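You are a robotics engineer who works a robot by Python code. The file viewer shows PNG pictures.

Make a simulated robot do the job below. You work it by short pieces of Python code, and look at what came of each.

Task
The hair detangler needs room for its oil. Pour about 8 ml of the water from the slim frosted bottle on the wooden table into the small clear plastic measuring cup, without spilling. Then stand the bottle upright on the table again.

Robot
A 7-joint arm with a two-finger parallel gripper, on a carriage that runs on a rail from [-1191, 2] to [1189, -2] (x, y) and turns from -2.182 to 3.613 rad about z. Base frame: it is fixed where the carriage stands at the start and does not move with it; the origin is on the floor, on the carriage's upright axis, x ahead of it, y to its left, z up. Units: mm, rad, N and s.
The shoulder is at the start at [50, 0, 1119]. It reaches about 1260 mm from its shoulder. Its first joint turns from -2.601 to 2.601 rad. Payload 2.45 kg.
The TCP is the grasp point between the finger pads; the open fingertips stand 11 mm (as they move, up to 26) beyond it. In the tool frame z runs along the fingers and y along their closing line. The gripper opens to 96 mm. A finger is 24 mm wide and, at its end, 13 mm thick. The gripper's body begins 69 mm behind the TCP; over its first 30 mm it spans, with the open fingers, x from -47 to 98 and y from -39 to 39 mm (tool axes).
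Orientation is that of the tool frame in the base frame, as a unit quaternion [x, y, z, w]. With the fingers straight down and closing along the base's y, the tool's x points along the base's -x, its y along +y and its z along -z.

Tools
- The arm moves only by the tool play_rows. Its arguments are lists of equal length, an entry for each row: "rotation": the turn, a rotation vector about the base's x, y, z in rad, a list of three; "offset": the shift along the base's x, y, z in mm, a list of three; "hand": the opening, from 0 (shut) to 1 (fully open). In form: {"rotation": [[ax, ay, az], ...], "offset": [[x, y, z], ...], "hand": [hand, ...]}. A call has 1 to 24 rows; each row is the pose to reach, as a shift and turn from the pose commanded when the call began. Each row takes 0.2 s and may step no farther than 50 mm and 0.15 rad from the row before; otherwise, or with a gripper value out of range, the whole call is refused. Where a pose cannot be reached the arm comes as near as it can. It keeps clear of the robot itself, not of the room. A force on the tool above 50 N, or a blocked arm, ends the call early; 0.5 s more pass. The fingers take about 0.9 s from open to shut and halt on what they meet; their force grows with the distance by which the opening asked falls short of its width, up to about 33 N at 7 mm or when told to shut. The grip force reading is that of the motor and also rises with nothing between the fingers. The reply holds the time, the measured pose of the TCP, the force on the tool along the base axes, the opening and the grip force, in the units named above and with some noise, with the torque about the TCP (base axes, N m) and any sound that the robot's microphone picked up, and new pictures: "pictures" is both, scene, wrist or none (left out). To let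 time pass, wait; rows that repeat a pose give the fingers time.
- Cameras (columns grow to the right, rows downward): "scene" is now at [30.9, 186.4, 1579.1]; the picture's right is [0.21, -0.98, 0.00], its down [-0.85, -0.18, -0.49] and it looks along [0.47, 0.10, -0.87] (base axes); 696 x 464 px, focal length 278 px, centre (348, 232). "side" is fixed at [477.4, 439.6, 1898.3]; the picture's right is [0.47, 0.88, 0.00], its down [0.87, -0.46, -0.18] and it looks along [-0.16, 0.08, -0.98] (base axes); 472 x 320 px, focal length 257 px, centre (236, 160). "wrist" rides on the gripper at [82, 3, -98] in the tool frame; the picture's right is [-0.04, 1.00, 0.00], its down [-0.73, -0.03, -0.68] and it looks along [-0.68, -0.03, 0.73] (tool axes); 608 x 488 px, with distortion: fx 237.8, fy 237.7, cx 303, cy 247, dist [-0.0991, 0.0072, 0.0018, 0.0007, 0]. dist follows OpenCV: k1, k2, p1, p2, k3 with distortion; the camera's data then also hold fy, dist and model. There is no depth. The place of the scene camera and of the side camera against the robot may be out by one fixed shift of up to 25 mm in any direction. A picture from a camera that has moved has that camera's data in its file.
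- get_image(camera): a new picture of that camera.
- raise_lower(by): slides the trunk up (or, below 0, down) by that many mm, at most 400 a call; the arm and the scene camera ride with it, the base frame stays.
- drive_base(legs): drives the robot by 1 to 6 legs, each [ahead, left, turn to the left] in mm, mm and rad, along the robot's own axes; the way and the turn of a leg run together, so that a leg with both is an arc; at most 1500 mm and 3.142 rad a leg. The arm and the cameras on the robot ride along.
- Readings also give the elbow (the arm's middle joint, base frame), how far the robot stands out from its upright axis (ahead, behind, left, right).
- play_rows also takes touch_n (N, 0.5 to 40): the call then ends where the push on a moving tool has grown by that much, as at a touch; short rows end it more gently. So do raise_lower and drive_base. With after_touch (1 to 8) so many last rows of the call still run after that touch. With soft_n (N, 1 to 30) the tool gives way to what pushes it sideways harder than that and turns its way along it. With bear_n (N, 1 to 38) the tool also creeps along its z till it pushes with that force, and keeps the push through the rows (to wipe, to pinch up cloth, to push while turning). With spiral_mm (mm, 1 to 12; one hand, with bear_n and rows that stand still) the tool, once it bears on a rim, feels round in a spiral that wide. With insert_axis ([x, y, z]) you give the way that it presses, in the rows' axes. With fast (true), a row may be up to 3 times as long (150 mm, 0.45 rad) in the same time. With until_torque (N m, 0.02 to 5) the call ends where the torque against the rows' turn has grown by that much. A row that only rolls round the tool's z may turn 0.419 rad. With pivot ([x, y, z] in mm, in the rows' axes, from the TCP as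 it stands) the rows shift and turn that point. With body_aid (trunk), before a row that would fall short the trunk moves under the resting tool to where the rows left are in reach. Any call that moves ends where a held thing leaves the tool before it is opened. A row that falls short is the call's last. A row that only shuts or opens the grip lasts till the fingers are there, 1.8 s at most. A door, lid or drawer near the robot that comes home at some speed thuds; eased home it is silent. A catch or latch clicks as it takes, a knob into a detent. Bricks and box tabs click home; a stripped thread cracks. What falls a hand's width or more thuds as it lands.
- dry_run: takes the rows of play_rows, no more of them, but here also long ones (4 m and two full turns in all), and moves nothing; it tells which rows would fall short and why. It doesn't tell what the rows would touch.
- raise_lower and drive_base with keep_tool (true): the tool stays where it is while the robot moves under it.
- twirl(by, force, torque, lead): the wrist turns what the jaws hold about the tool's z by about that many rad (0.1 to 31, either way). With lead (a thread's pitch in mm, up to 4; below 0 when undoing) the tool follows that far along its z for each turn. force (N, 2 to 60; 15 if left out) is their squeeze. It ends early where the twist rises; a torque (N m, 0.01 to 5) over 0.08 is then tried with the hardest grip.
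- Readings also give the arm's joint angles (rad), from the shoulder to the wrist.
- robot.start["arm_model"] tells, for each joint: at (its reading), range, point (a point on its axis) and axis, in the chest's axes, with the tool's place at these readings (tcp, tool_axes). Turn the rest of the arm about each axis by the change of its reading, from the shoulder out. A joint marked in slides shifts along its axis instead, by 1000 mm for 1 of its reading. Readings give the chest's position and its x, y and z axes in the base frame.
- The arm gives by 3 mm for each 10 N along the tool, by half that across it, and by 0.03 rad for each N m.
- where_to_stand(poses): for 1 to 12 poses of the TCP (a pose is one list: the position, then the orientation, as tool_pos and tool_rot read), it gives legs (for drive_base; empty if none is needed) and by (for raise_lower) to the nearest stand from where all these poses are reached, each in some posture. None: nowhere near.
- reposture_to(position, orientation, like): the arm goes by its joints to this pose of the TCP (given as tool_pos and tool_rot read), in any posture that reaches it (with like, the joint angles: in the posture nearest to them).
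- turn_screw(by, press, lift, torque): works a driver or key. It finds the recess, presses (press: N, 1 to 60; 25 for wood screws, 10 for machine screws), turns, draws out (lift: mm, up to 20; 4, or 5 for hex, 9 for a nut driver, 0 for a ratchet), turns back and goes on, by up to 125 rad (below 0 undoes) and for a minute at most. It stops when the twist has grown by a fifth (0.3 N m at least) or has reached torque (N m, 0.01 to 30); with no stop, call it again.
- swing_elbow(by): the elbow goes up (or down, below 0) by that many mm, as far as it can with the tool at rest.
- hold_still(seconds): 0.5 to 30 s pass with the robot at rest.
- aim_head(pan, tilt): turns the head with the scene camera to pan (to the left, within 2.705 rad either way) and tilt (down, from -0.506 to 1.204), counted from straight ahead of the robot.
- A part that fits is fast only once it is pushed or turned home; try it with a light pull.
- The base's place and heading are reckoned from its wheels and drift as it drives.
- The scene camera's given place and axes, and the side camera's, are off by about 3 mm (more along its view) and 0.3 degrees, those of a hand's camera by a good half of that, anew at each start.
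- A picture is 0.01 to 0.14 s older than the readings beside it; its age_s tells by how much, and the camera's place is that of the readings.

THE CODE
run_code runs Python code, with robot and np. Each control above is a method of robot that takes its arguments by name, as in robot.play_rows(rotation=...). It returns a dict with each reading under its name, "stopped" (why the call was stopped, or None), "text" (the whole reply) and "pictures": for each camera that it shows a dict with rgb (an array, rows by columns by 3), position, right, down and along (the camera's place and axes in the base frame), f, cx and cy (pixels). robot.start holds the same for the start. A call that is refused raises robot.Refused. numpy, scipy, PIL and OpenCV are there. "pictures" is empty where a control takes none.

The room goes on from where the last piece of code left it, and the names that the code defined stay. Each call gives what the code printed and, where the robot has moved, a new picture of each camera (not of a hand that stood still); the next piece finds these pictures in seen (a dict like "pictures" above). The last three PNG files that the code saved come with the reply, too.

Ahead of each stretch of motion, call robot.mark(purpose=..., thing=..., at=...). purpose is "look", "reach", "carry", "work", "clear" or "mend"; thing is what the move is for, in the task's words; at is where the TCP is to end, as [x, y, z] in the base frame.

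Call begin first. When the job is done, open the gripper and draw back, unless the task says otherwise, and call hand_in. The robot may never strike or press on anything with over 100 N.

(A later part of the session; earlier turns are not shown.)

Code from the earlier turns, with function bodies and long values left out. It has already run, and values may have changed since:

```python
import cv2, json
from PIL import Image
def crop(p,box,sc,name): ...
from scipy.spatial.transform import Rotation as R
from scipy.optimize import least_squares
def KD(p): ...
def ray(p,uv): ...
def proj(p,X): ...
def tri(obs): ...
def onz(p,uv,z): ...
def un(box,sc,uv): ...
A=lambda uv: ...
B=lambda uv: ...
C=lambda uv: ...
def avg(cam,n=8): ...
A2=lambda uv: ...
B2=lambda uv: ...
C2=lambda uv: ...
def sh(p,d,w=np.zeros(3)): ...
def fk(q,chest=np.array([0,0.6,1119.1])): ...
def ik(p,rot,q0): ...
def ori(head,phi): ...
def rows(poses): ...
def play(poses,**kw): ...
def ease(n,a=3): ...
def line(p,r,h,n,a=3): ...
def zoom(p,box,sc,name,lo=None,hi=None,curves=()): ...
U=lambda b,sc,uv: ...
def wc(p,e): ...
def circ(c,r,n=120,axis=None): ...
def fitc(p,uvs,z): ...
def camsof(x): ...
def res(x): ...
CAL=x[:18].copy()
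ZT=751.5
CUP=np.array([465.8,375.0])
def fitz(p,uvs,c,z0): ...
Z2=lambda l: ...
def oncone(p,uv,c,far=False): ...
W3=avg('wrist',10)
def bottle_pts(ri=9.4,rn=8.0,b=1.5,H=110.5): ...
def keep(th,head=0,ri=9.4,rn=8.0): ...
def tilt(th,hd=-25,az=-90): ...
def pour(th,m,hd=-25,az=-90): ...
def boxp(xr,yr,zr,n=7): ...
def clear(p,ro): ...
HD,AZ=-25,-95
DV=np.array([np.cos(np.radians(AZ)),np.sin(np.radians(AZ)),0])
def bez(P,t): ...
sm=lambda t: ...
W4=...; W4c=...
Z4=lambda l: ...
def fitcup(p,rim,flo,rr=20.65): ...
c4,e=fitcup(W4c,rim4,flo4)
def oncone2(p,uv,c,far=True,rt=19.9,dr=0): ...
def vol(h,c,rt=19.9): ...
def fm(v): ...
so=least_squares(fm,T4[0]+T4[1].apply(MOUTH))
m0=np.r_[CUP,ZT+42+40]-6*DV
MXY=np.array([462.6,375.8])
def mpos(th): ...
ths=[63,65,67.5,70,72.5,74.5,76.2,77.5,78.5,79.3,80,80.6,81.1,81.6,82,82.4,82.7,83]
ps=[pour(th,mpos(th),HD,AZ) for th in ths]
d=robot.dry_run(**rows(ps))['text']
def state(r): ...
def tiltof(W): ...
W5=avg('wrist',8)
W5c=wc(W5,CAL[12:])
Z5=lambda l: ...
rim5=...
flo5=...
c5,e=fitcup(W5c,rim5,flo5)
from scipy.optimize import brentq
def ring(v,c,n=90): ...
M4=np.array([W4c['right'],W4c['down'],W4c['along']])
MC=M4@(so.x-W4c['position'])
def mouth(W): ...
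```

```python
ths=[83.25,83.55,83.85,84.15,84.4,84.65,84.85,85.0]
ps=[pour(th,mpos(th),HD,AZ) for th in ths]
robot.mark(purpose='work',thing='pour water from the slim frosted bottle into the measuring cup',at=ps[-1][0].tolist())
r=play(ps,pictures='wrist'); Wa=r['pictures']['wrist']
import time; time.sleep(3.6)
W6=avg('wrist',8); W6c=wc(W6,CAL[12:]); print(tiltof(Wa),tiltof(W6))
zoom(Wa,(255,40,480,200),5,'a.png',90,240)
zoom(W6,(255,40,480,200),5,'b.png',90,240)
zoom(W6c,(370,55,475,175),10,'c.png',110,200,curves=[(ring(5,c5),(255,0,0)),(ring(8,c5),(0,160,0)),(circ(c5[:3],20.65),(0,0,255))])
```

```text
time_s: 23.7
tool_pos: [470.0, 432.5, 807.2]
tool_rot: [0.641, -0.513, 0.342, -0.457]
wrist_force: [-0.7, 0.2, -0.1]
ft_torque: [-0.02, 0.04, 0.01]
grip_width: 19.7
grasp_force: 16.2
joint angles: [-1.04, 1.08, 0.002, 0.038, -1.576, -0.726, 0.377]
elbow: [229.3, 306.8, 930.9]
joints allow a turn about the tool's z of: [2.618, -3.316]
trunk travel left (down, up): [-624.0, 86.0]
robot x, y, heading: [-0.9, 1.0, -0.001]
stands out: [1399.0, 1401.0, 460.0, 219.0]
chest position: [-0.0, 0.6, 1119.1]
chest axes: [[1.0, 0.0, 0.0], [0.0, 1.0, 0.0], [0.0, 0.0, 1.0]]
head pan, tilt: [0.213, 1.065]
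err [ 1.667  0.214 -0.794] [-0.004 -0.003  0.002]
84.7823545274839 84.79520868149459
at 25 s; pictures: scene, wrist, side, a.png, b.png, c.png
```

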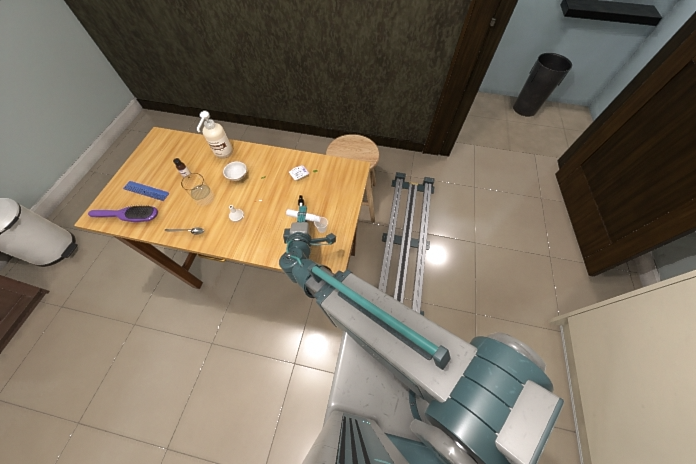

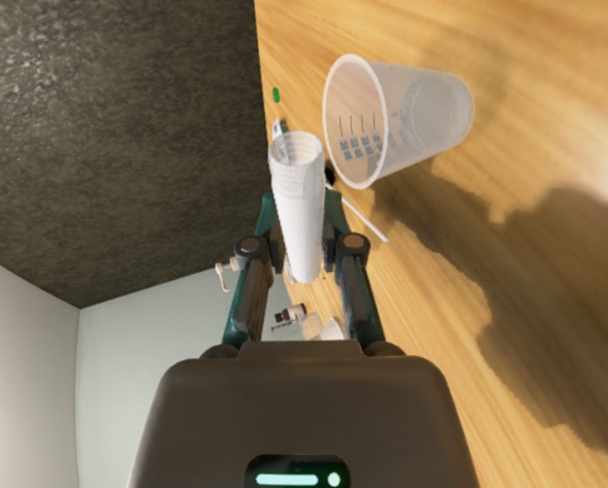

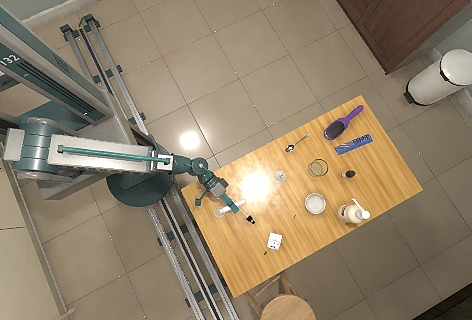

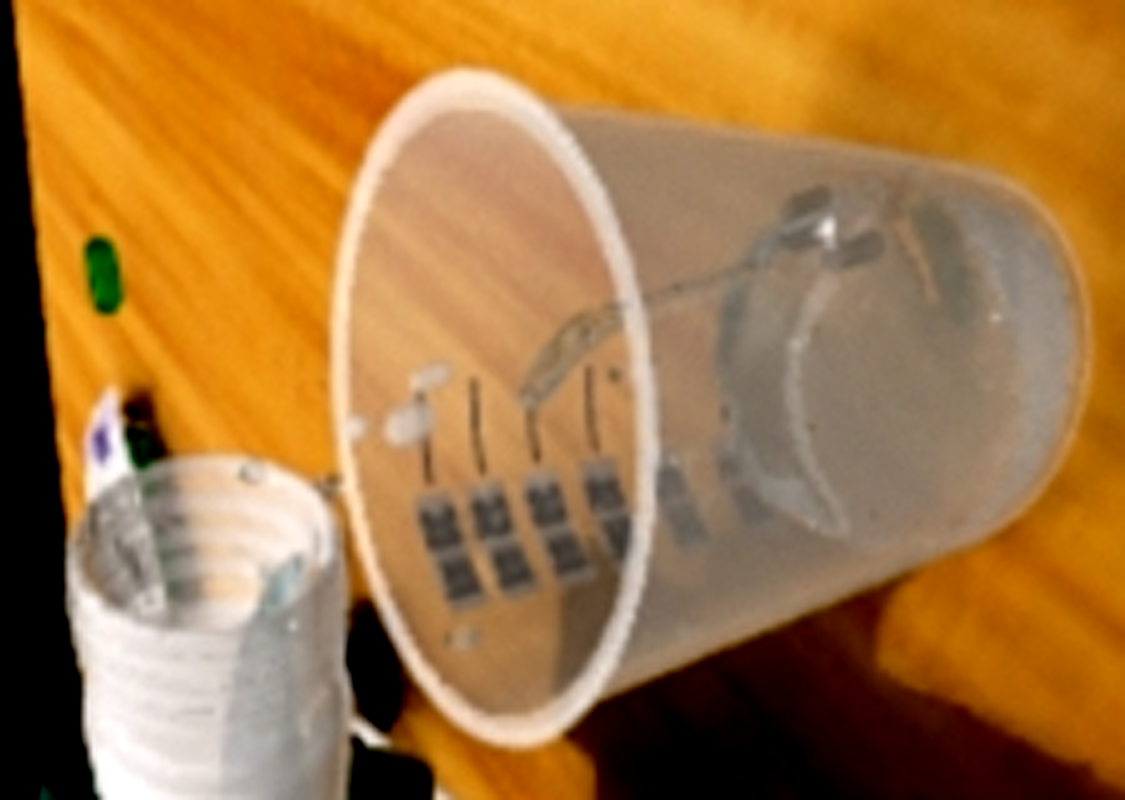

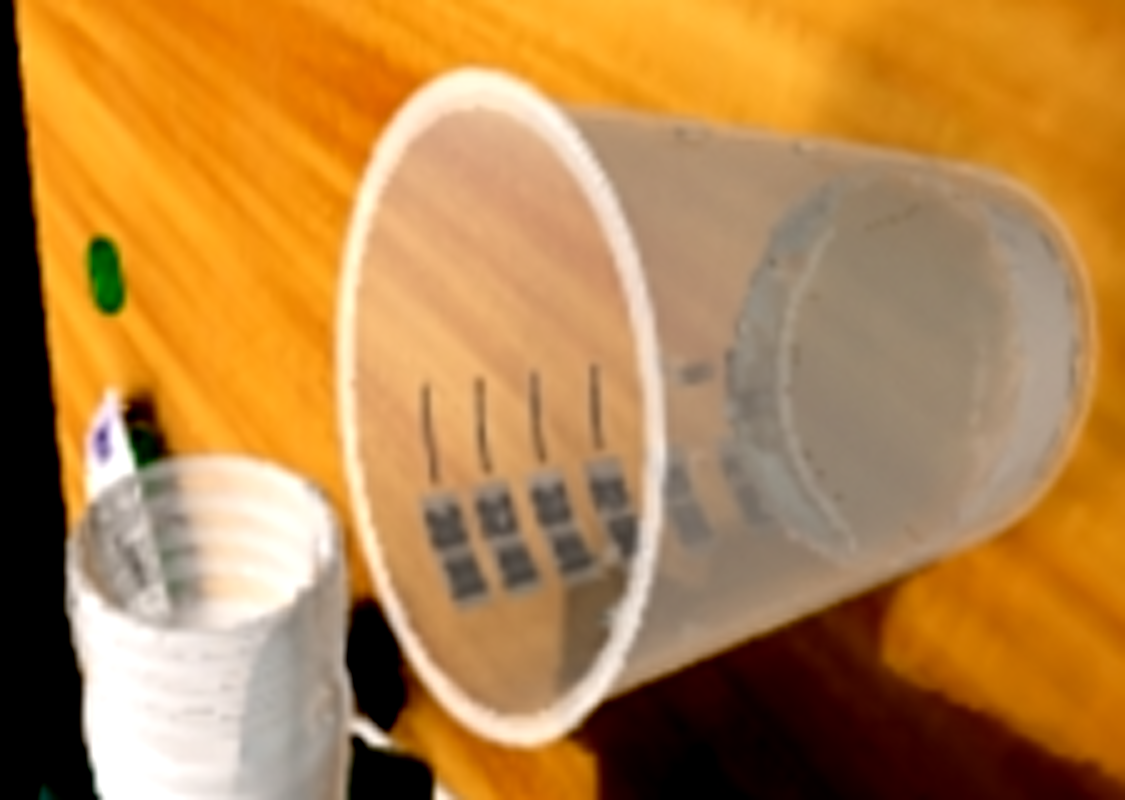

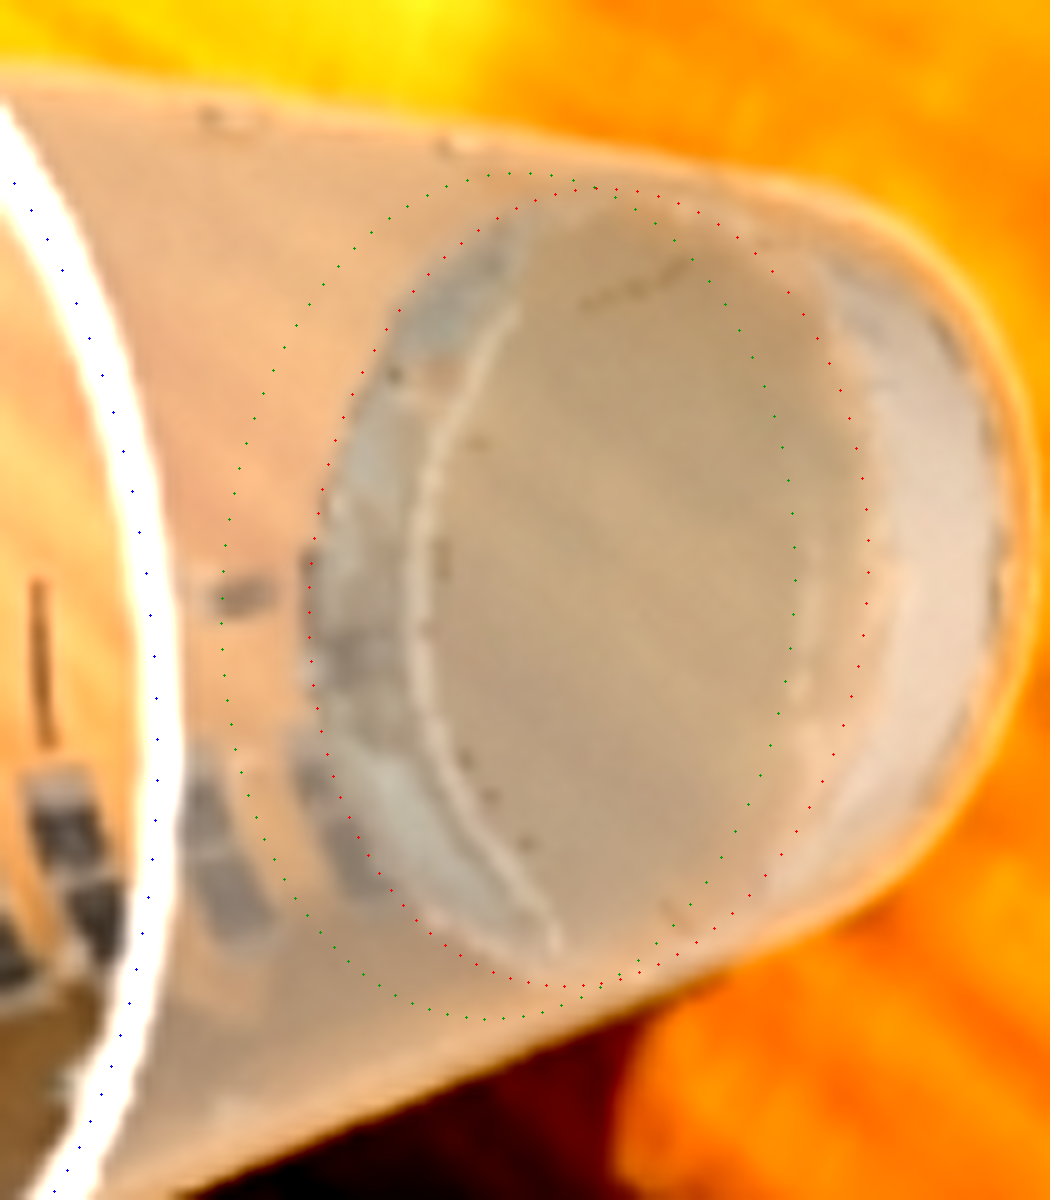

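```python
ths=[85.15,85.35,85.55,85.75,85.95,86.15,86.33,86.48,86.6]
ps=[pour(th,mpos(th),HD,AZ) for th in ths]
robot.mark(purpose='work',thing='pour water from the slim frosted bottle into the measuring cup',at=ps[-1][0].tolist())
r=play(ps,pictures='wrist'); Wa=r['pictures']['wrist']
time.sleep(3.6)
W7=avg('wrist',8); W7c=wc(W7,CAL[12:]); print(tiltof(Wa),tiltof(W7))
zoom(Wa,(255,40,480,200),5,'a.png',90,240)
zoom(W7,(255,40,480,200),5,'b.png',90,240)
zoom(W7c,(370,55,480,175),10,'c.png',110,200,curves=[(ring(5,c5),(255,0,0)),(ring(8,c5),(0,160,0)),(circ(c5[:3],20.65),(0,0,255))])
```

```text
time_s: 26.7
tool_pos: [470.5, 432.8, 809.4]
tool_rot: [0.635, -0.517, 0.337, -0.465]
wrist_force: [0.5, -0.2, -0.6]
ft_torque: [0.03, -0.02, -0.04]
grip_width: 19.7
grasp_force: 15.6
joint angles: [-1.038, 1.077, 0.002, 0.037, -1.6, -0.719, 0.421]
elbow: [231.0, 303.7, 929.7]
joints allow a turn about the tool's z of: [2.443, -3.316]
trunk travel left (down, up): [-624.0, 86.0]
robot x, y, heading: [-0.9, 1.0, -0.001]
stands out: [1399.0, 1401.0, 459.0, 218.0]
chest position: [-0.0, 0.6, 1119.1]
chest axes: [[1.0, 0.0, 0.0], [0.0, 1.0, 0.0], [0.0, 0.0, 1.0]]
head pan, tilt: [0.213, 1.065]
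err [2.157 0.394 0.139] [-0.008 -0.003  0.001]
86.3928835176821 86.3855189955941
at 29 s; pictures: scene, wrist, side, a.png, b.png, c.png
```

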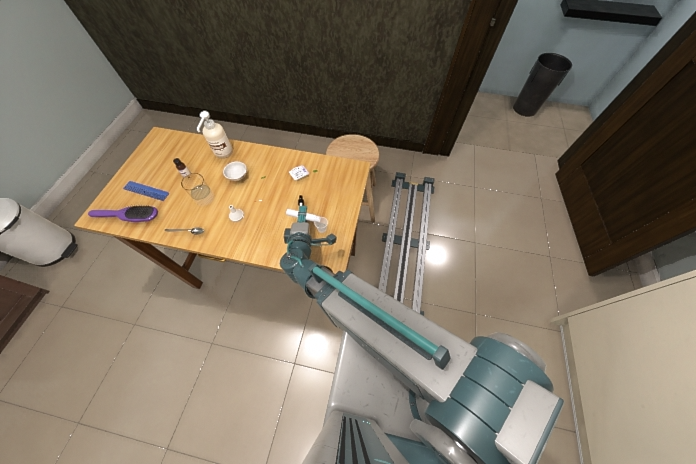

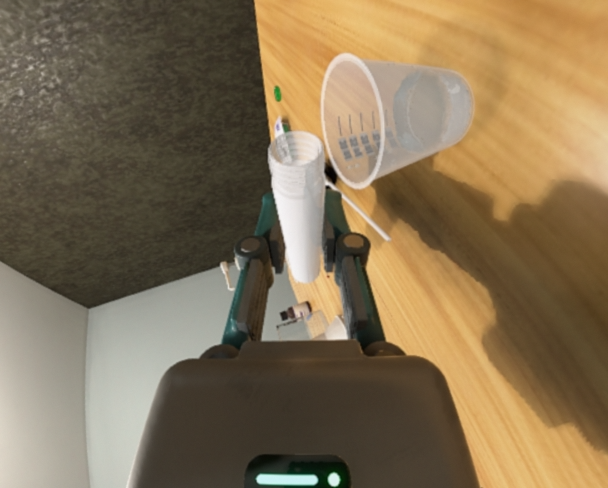

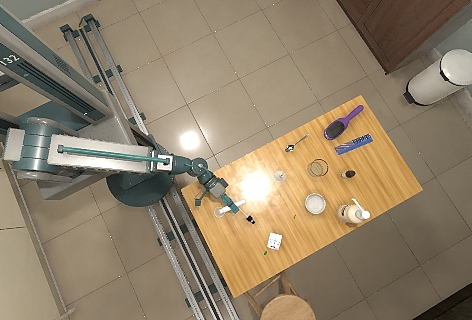

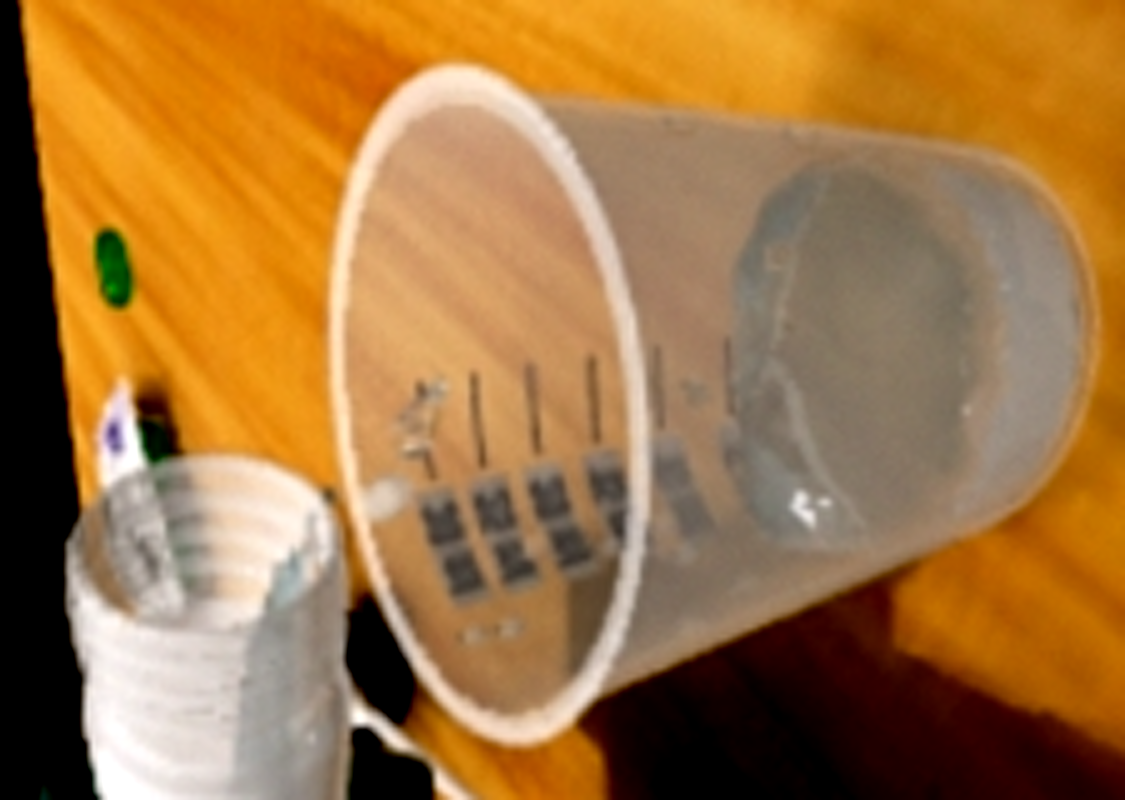

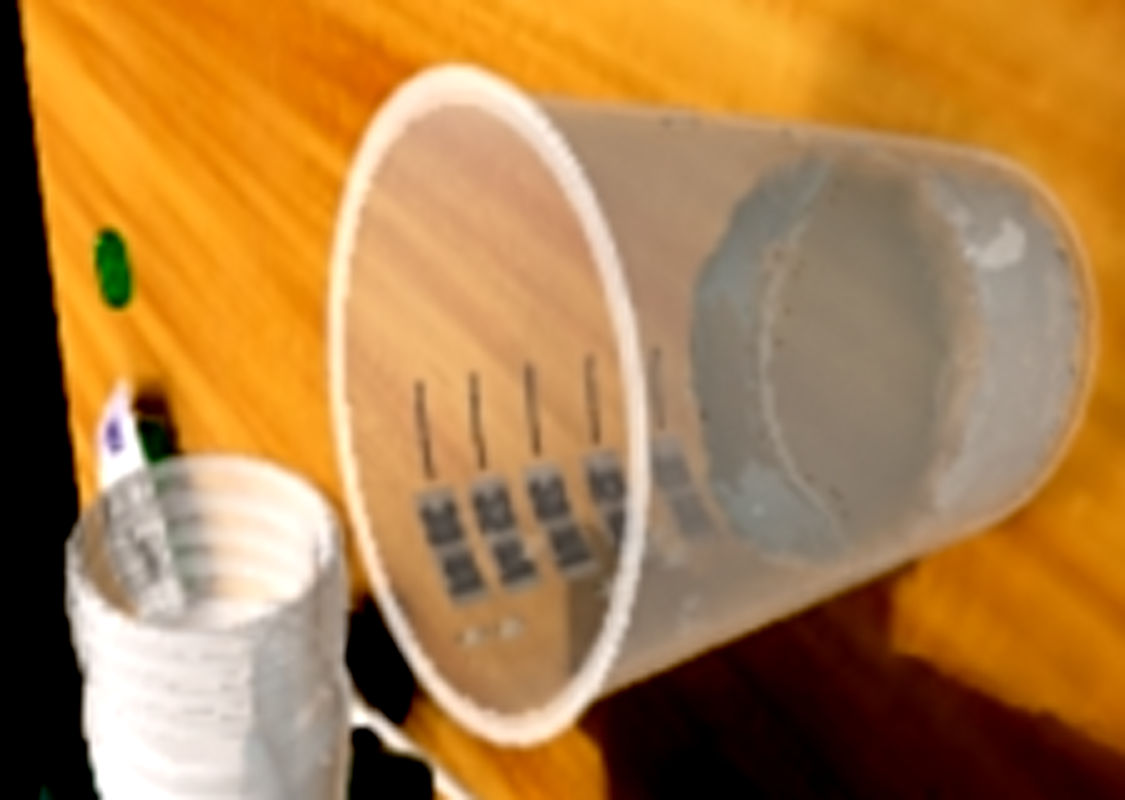

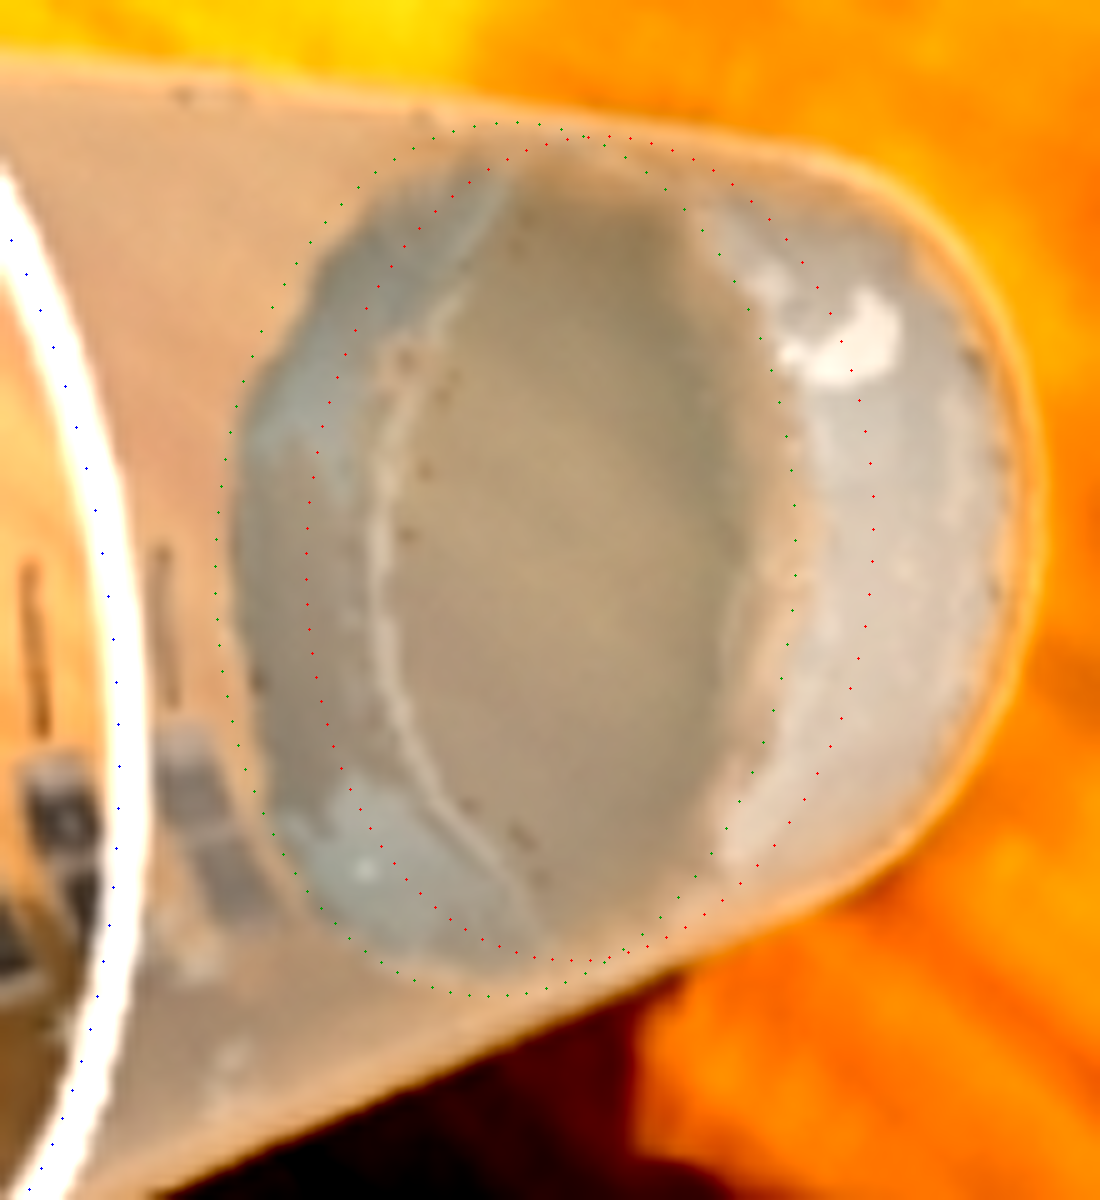

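```python
W7=avg('wrist',8); W7c=wc(W7,CAL[12:])
Z7=lambda l:[U((370,55),10,u) for u in l]
for nm,u in zip(['15','10'],Z7([(35,650),(165,625)])):
    h,a=oncone2(W7c,u,c5,dr=0.8); print(nm,h,a,vol(h,c4))
for u in Z7([(400,185),(325,265),(270,370),(240,450),(230,540),(238,630),(255,730),(275,820),(320,900)]):
    h,a=oncone2(W7c,u,c5); print('far',h,a,round(vol(h,c4),2))
for u in Z7([(705,230),(770,330),(805,420),(822,520),(810,630),(785,730),(735,830)]):
    h,a=oncone2(W7c,u,c5,far=False); print('near',h,a,round(vol(h,c4),2))
zoom(W7c,(370,55,480,175),10,'c.png',110,200,curves=[(ring(7,c5),(255,0,0)),(ring(8,c5),(0,160,0))])
zoom(W7,(255,125,345,295),6,'b.png',150,255)
```

```text
15 20.1 31.9 14.64168108171174
10 14.12 31.6 9.690946248219264
far 10.67 -41.5 7.07
far 10.96 -23.8 7.29
far 11.21 -5.6 7.47
far 11.63 6.8 7.78
far 11.6 20.3 7.76
far 11.31 34.2 7.54
far 11.32 50.2 7.55
far 11.85 65.6 7.95
far 12.02 82.4 8.08
near 12.08 -107.8 8.12
near 11.57 -122.8 7.74
near 11.13 -134.2 7.41
near 10.83 -146.1 7.19
near 11.12 -158.9 7.4
near 11.2 -171.2 7.46
near 11.55 174.9 7.72
at 29 s; pictures: c.png, b.png
```

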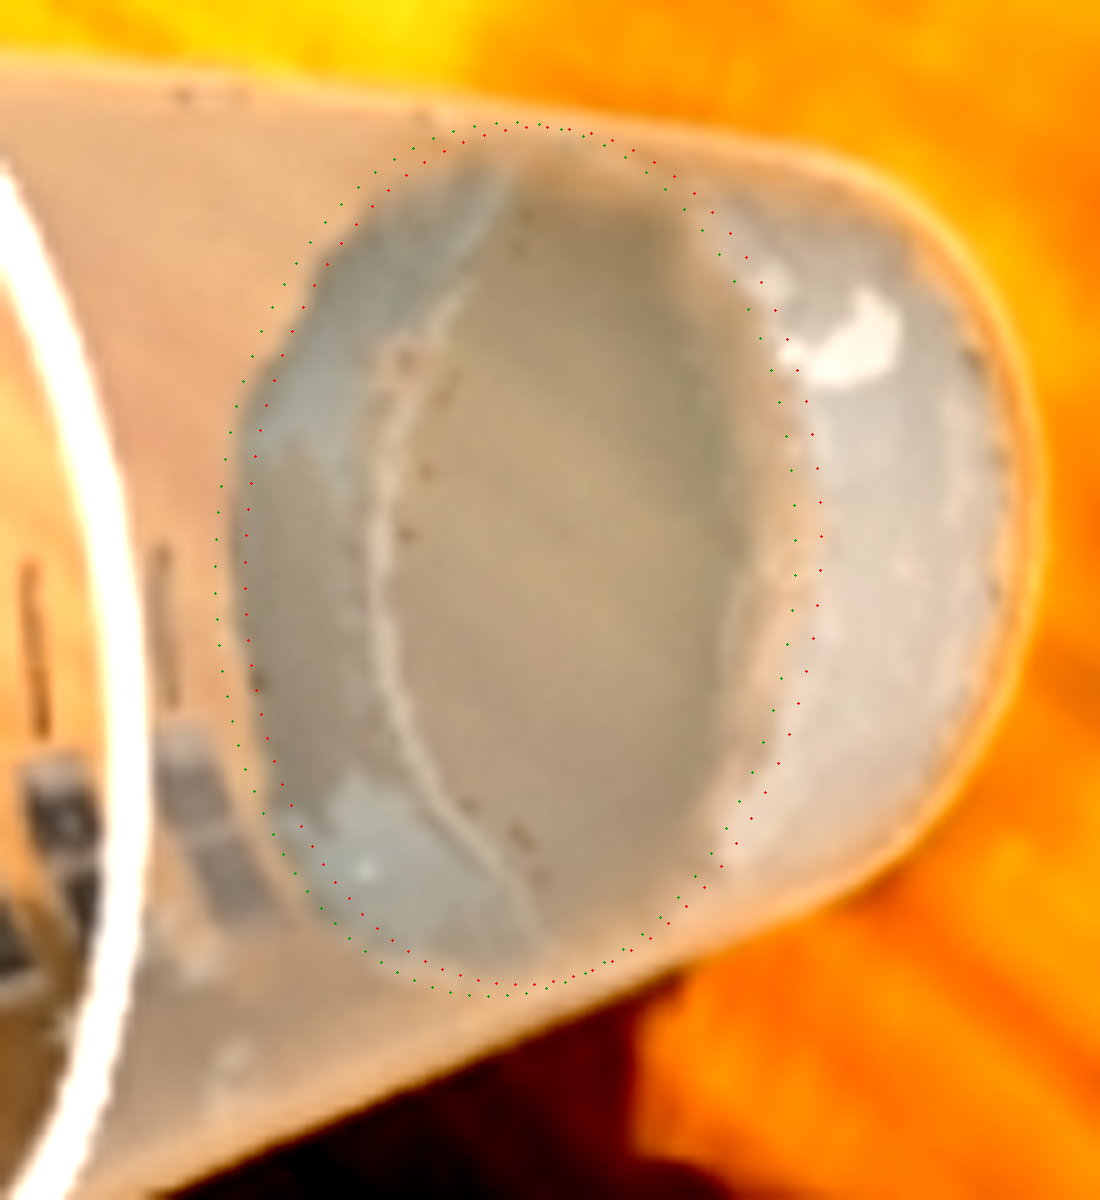

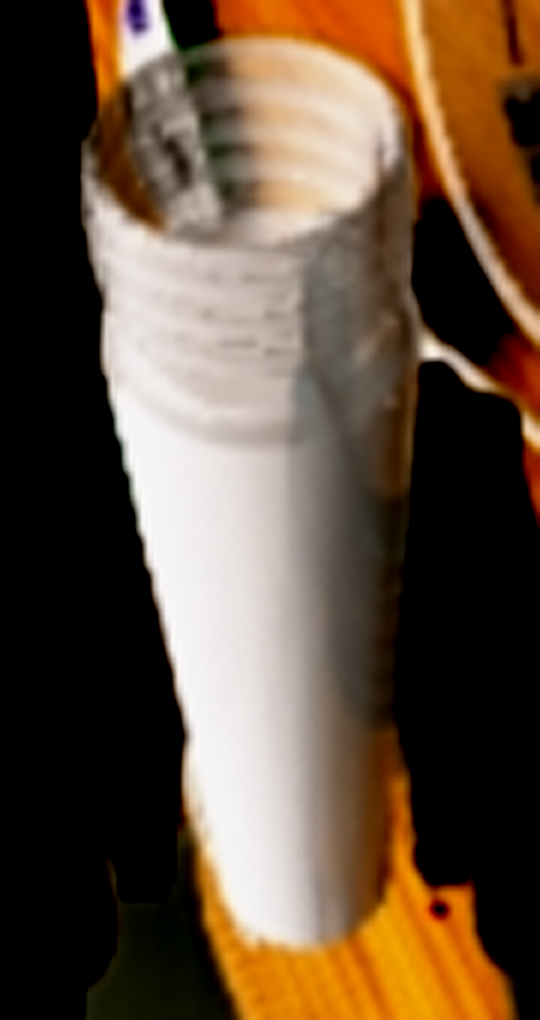

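```python
ths=[86.2,85.2,83.6,81.5,79,76,73,70,67,64.5,62.8,62]
ps=[pour(th,mpos(th),HD,AZ) for th in ths]
robot.mark(purpose='work',thing='end the pour from the slim frosted bottle',at=ps[-1][0].tolist())
r=play(ps)
W8=avg('wrist',10); W8c=wc(W8,CAL[12:])
zoom(W8,(345,85,485,215),8,'a.png',100,240)
zoom(W8,(255,125,345,295),6,'b.png',170,255)
zoom(W8,(200,0,608,340),3,'c.png')
```

```text
time_s: 31.3
tool_pos: [472.6, 431.5, 806.6]
tool_rot: [0.723, -0.447, 0.424, -0.313]
wrist_force: [0.4, -0.1, 0.4]
ft_torque: [0.01, 0.02, -0.03]
grip_width: 19.7
grasp_force: 16.3
joint angles: [-1.066, 1.143, 0.014, 0.049, -1.311, -0.881, -0.188]
elbow: [237.5, 336.8, 942.5]
joints allow a turn about the tool's z of: [3.142, -2.793]
trunk travel left (down, up): [-624.0, 86.0]
robot x, y, heading: [-0.9, 1.0, -0.001]
stands out: [1399.0, 1401.0, 475.0, 218.0]
chest position: [-0.0, 0.6, 1119.1]
chest axes: [[1.0, 0.0, 0.0], [0.0, 1.0, 0.0], [0.0, 0.0, 1.0]]
head pan, tilt: [0.213, 1.065]
err [ 1.112  0.52  -0.017] [ 0.005  0.001 -0.003]
at 32 s; pictures: scene, wrist, side, a.png, b.png, c.png
```

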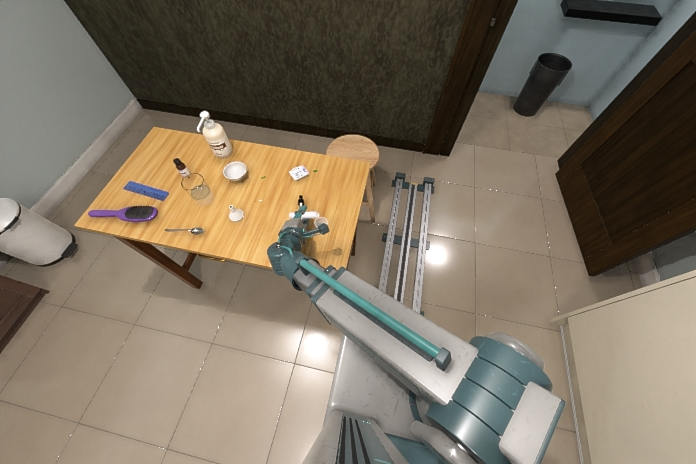

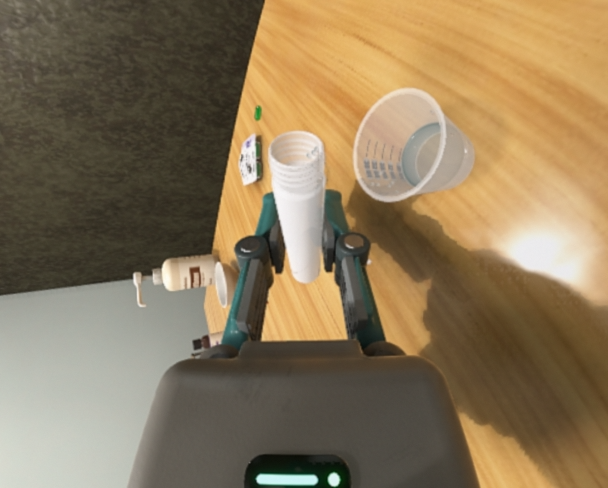

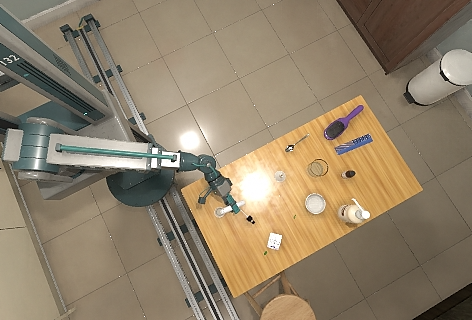

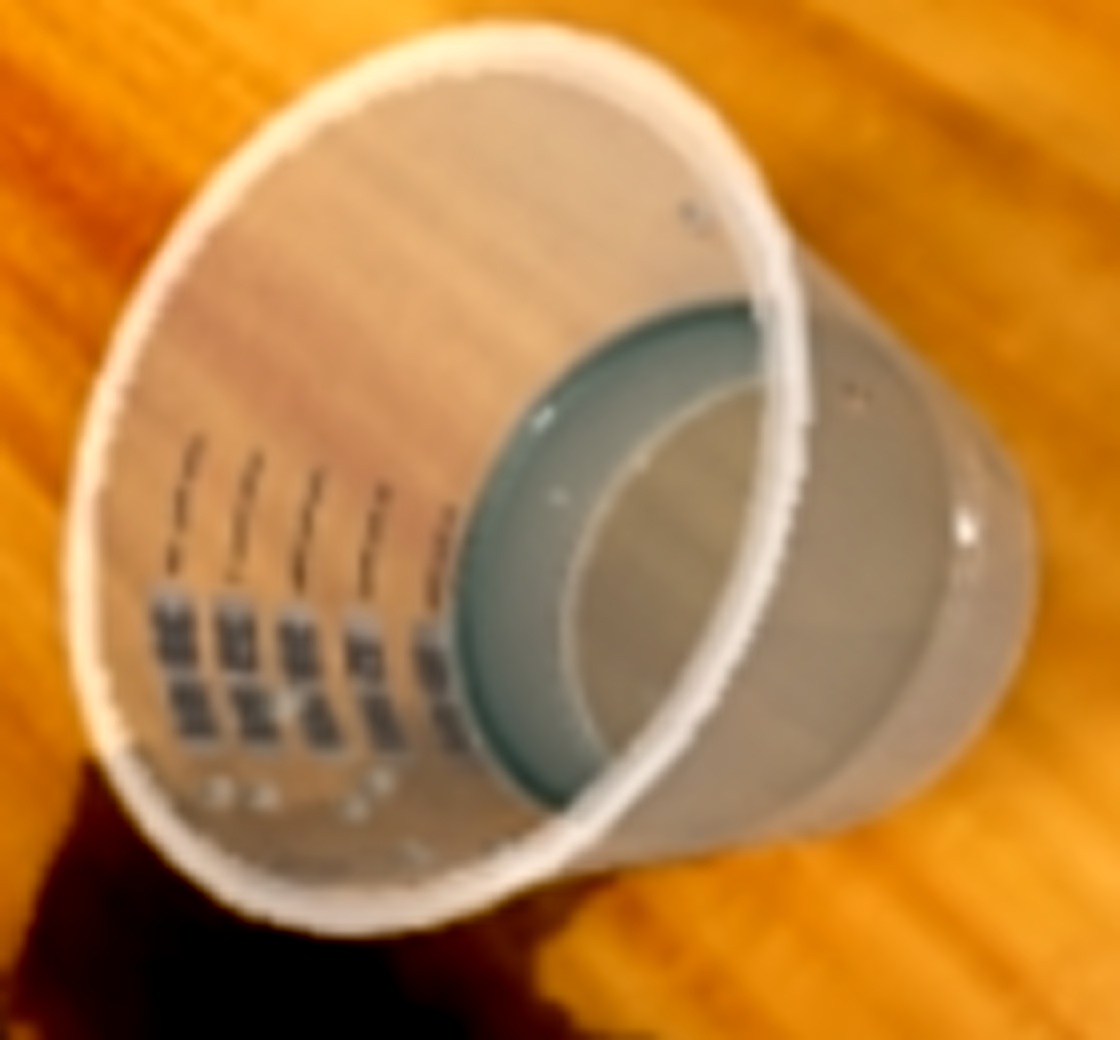

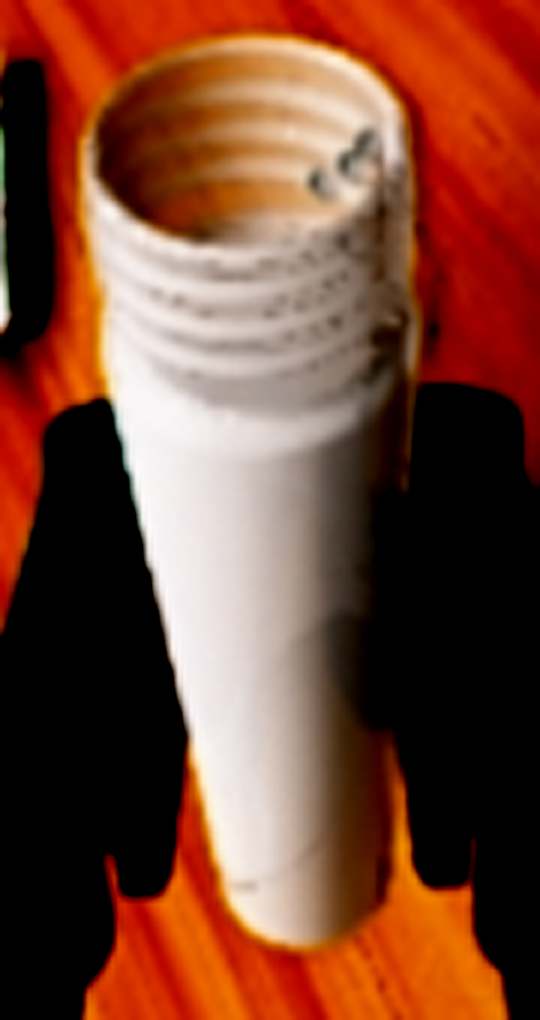

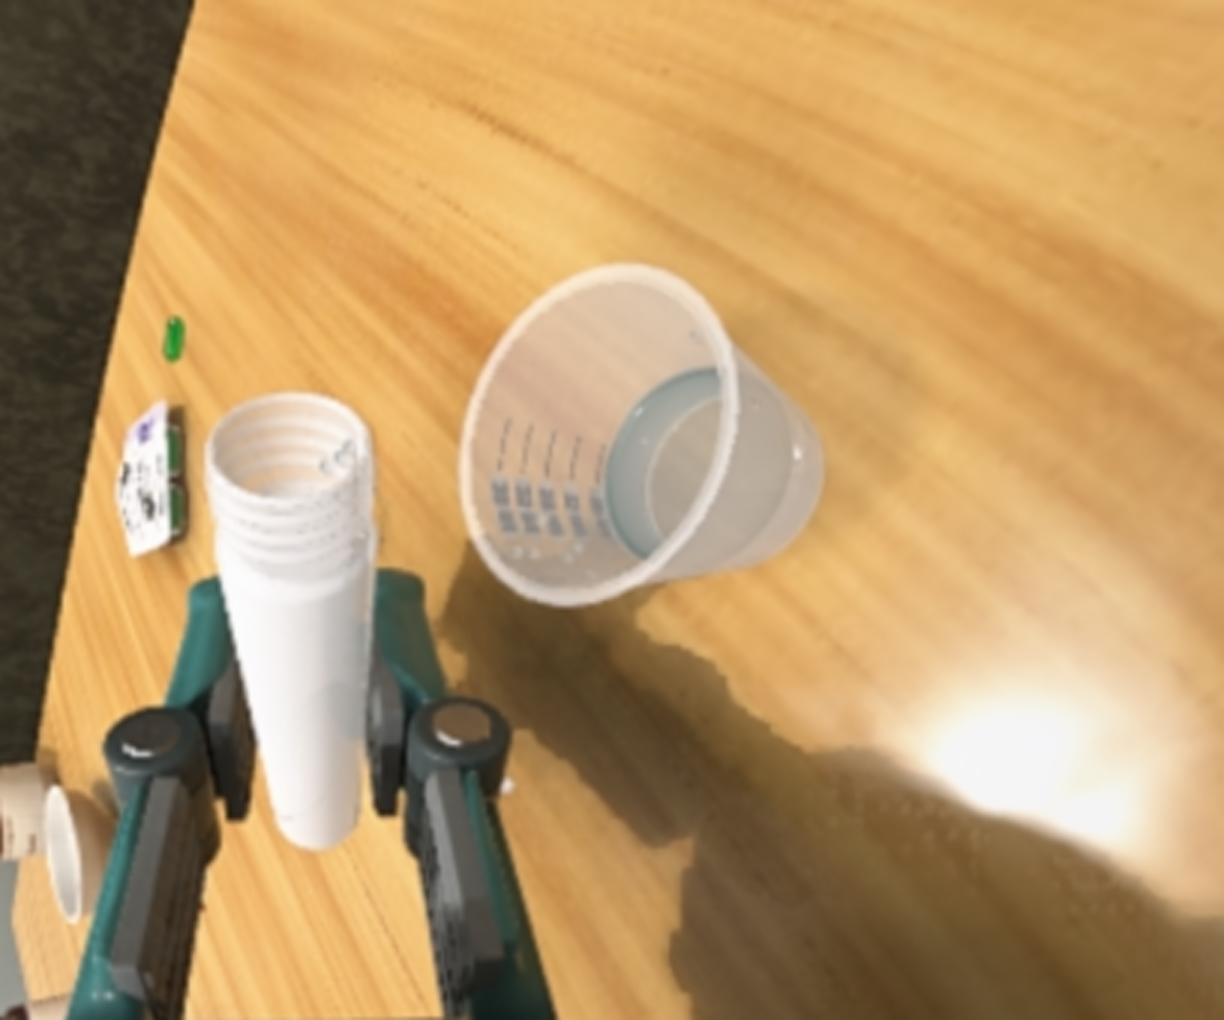

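```python
rim8=Z4([(78,580),(95,450),(145,320),(235,187),(365,83),(520,43),(635,78),(730,170),(790,320),(785,500),(737,640),(652,760),(535,860),(365,912),(235,880),(135,790),(90,690)])
def f(v): return [np.linalg.norm(onz(W8c,u,v[2])[:2]-v[:2])-20.65 for u in rim8]
s8=least_squares(f,c4[:3]); c8=np.r_[s8.x,s8.x[2]-(c4[2]-c4[3]),c4[4]]; print(c8,np.abs(s8.fun).max())
for nm,u in zip(['15','10'],Z4([(372,540),(440,555)])):
    h,a=oncone2(W8c,u,c8,dr=0.8); print(nm,h,a,vol(h,c4))
for u in Z4([(720,298),(620,330),(530,400),(470,500),(450,610),(468,720),(530,795)]):
    h,a=oncone2(W8c,u,c8); print('far',h,a,round(vol(h,c4),2))
for u in Z4([(915,385),(953,470),(950,570),(912,670),(850,760)]):
    h,a=oncone2(W8c,u,c8,far=False); print('near',h,a,round(vol(h,c4),2))
```

```text
[464.726 373.308 793.844 751.53   13.741] 0.35154114687561844
15 20.64 29.9 15.115144873277336
10 14.76 30.0 10.195603180562886
far 13.93 -53.2 9.54
far 14.28 -31.0 9.82
far 14.65 -7.4 10.11
far 14.58 17.2 10.05
far 14.15 41.9 9.71
far 14.03 68.7 9.62
far 12.82 91.8 8.68
near 17.65 -110.4 12.55
near 15.24 -125.2 10.58
near 15.78 -144.1 11.01
near 16.48 -162.9 11.58
near 16.06 177.7 11.24
at 32 s; pictures: none, as the robot has not moved
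```

```python
def gz(p,box,sc,name,lo,hi,ch=None,hp=0):
    a=p['f32'].mean(2) if ch is None else p['f32'][...,ch]
    if hp: a=a-cv2.GaussianBlur(a,(1,0),sigmaX=0.01,sigmaY=hp)
    a=cv2.resize(a[box[1]:box[3],box[0]:box[2]],None,fx=sc,fy=sc,interpolation=cv2.INTER_CUBIC)
    a=np.clip((a-lo)/(hi-lo)*255,0,255).astype(np.uint8)
    if name: Image.fromarray(a).save(name)
    return a
W8=avg('wrist',16)
Image.fromarray(np.hstack([gz(W,(270,185,330,290),9,None,-6,6,hp=3) for W in (W4,W8)])).save('a.png')
Image.fromarray(np.hstack([gz(W,(270,185,330,290),9,None,160,245) for W in (W4,W8)])).save('b.png')
zoom(W8,(390,112,482,198),12,'c.png',110,215)
```

```text
at 32 s; pictures: a.png, b.png, c.png
```

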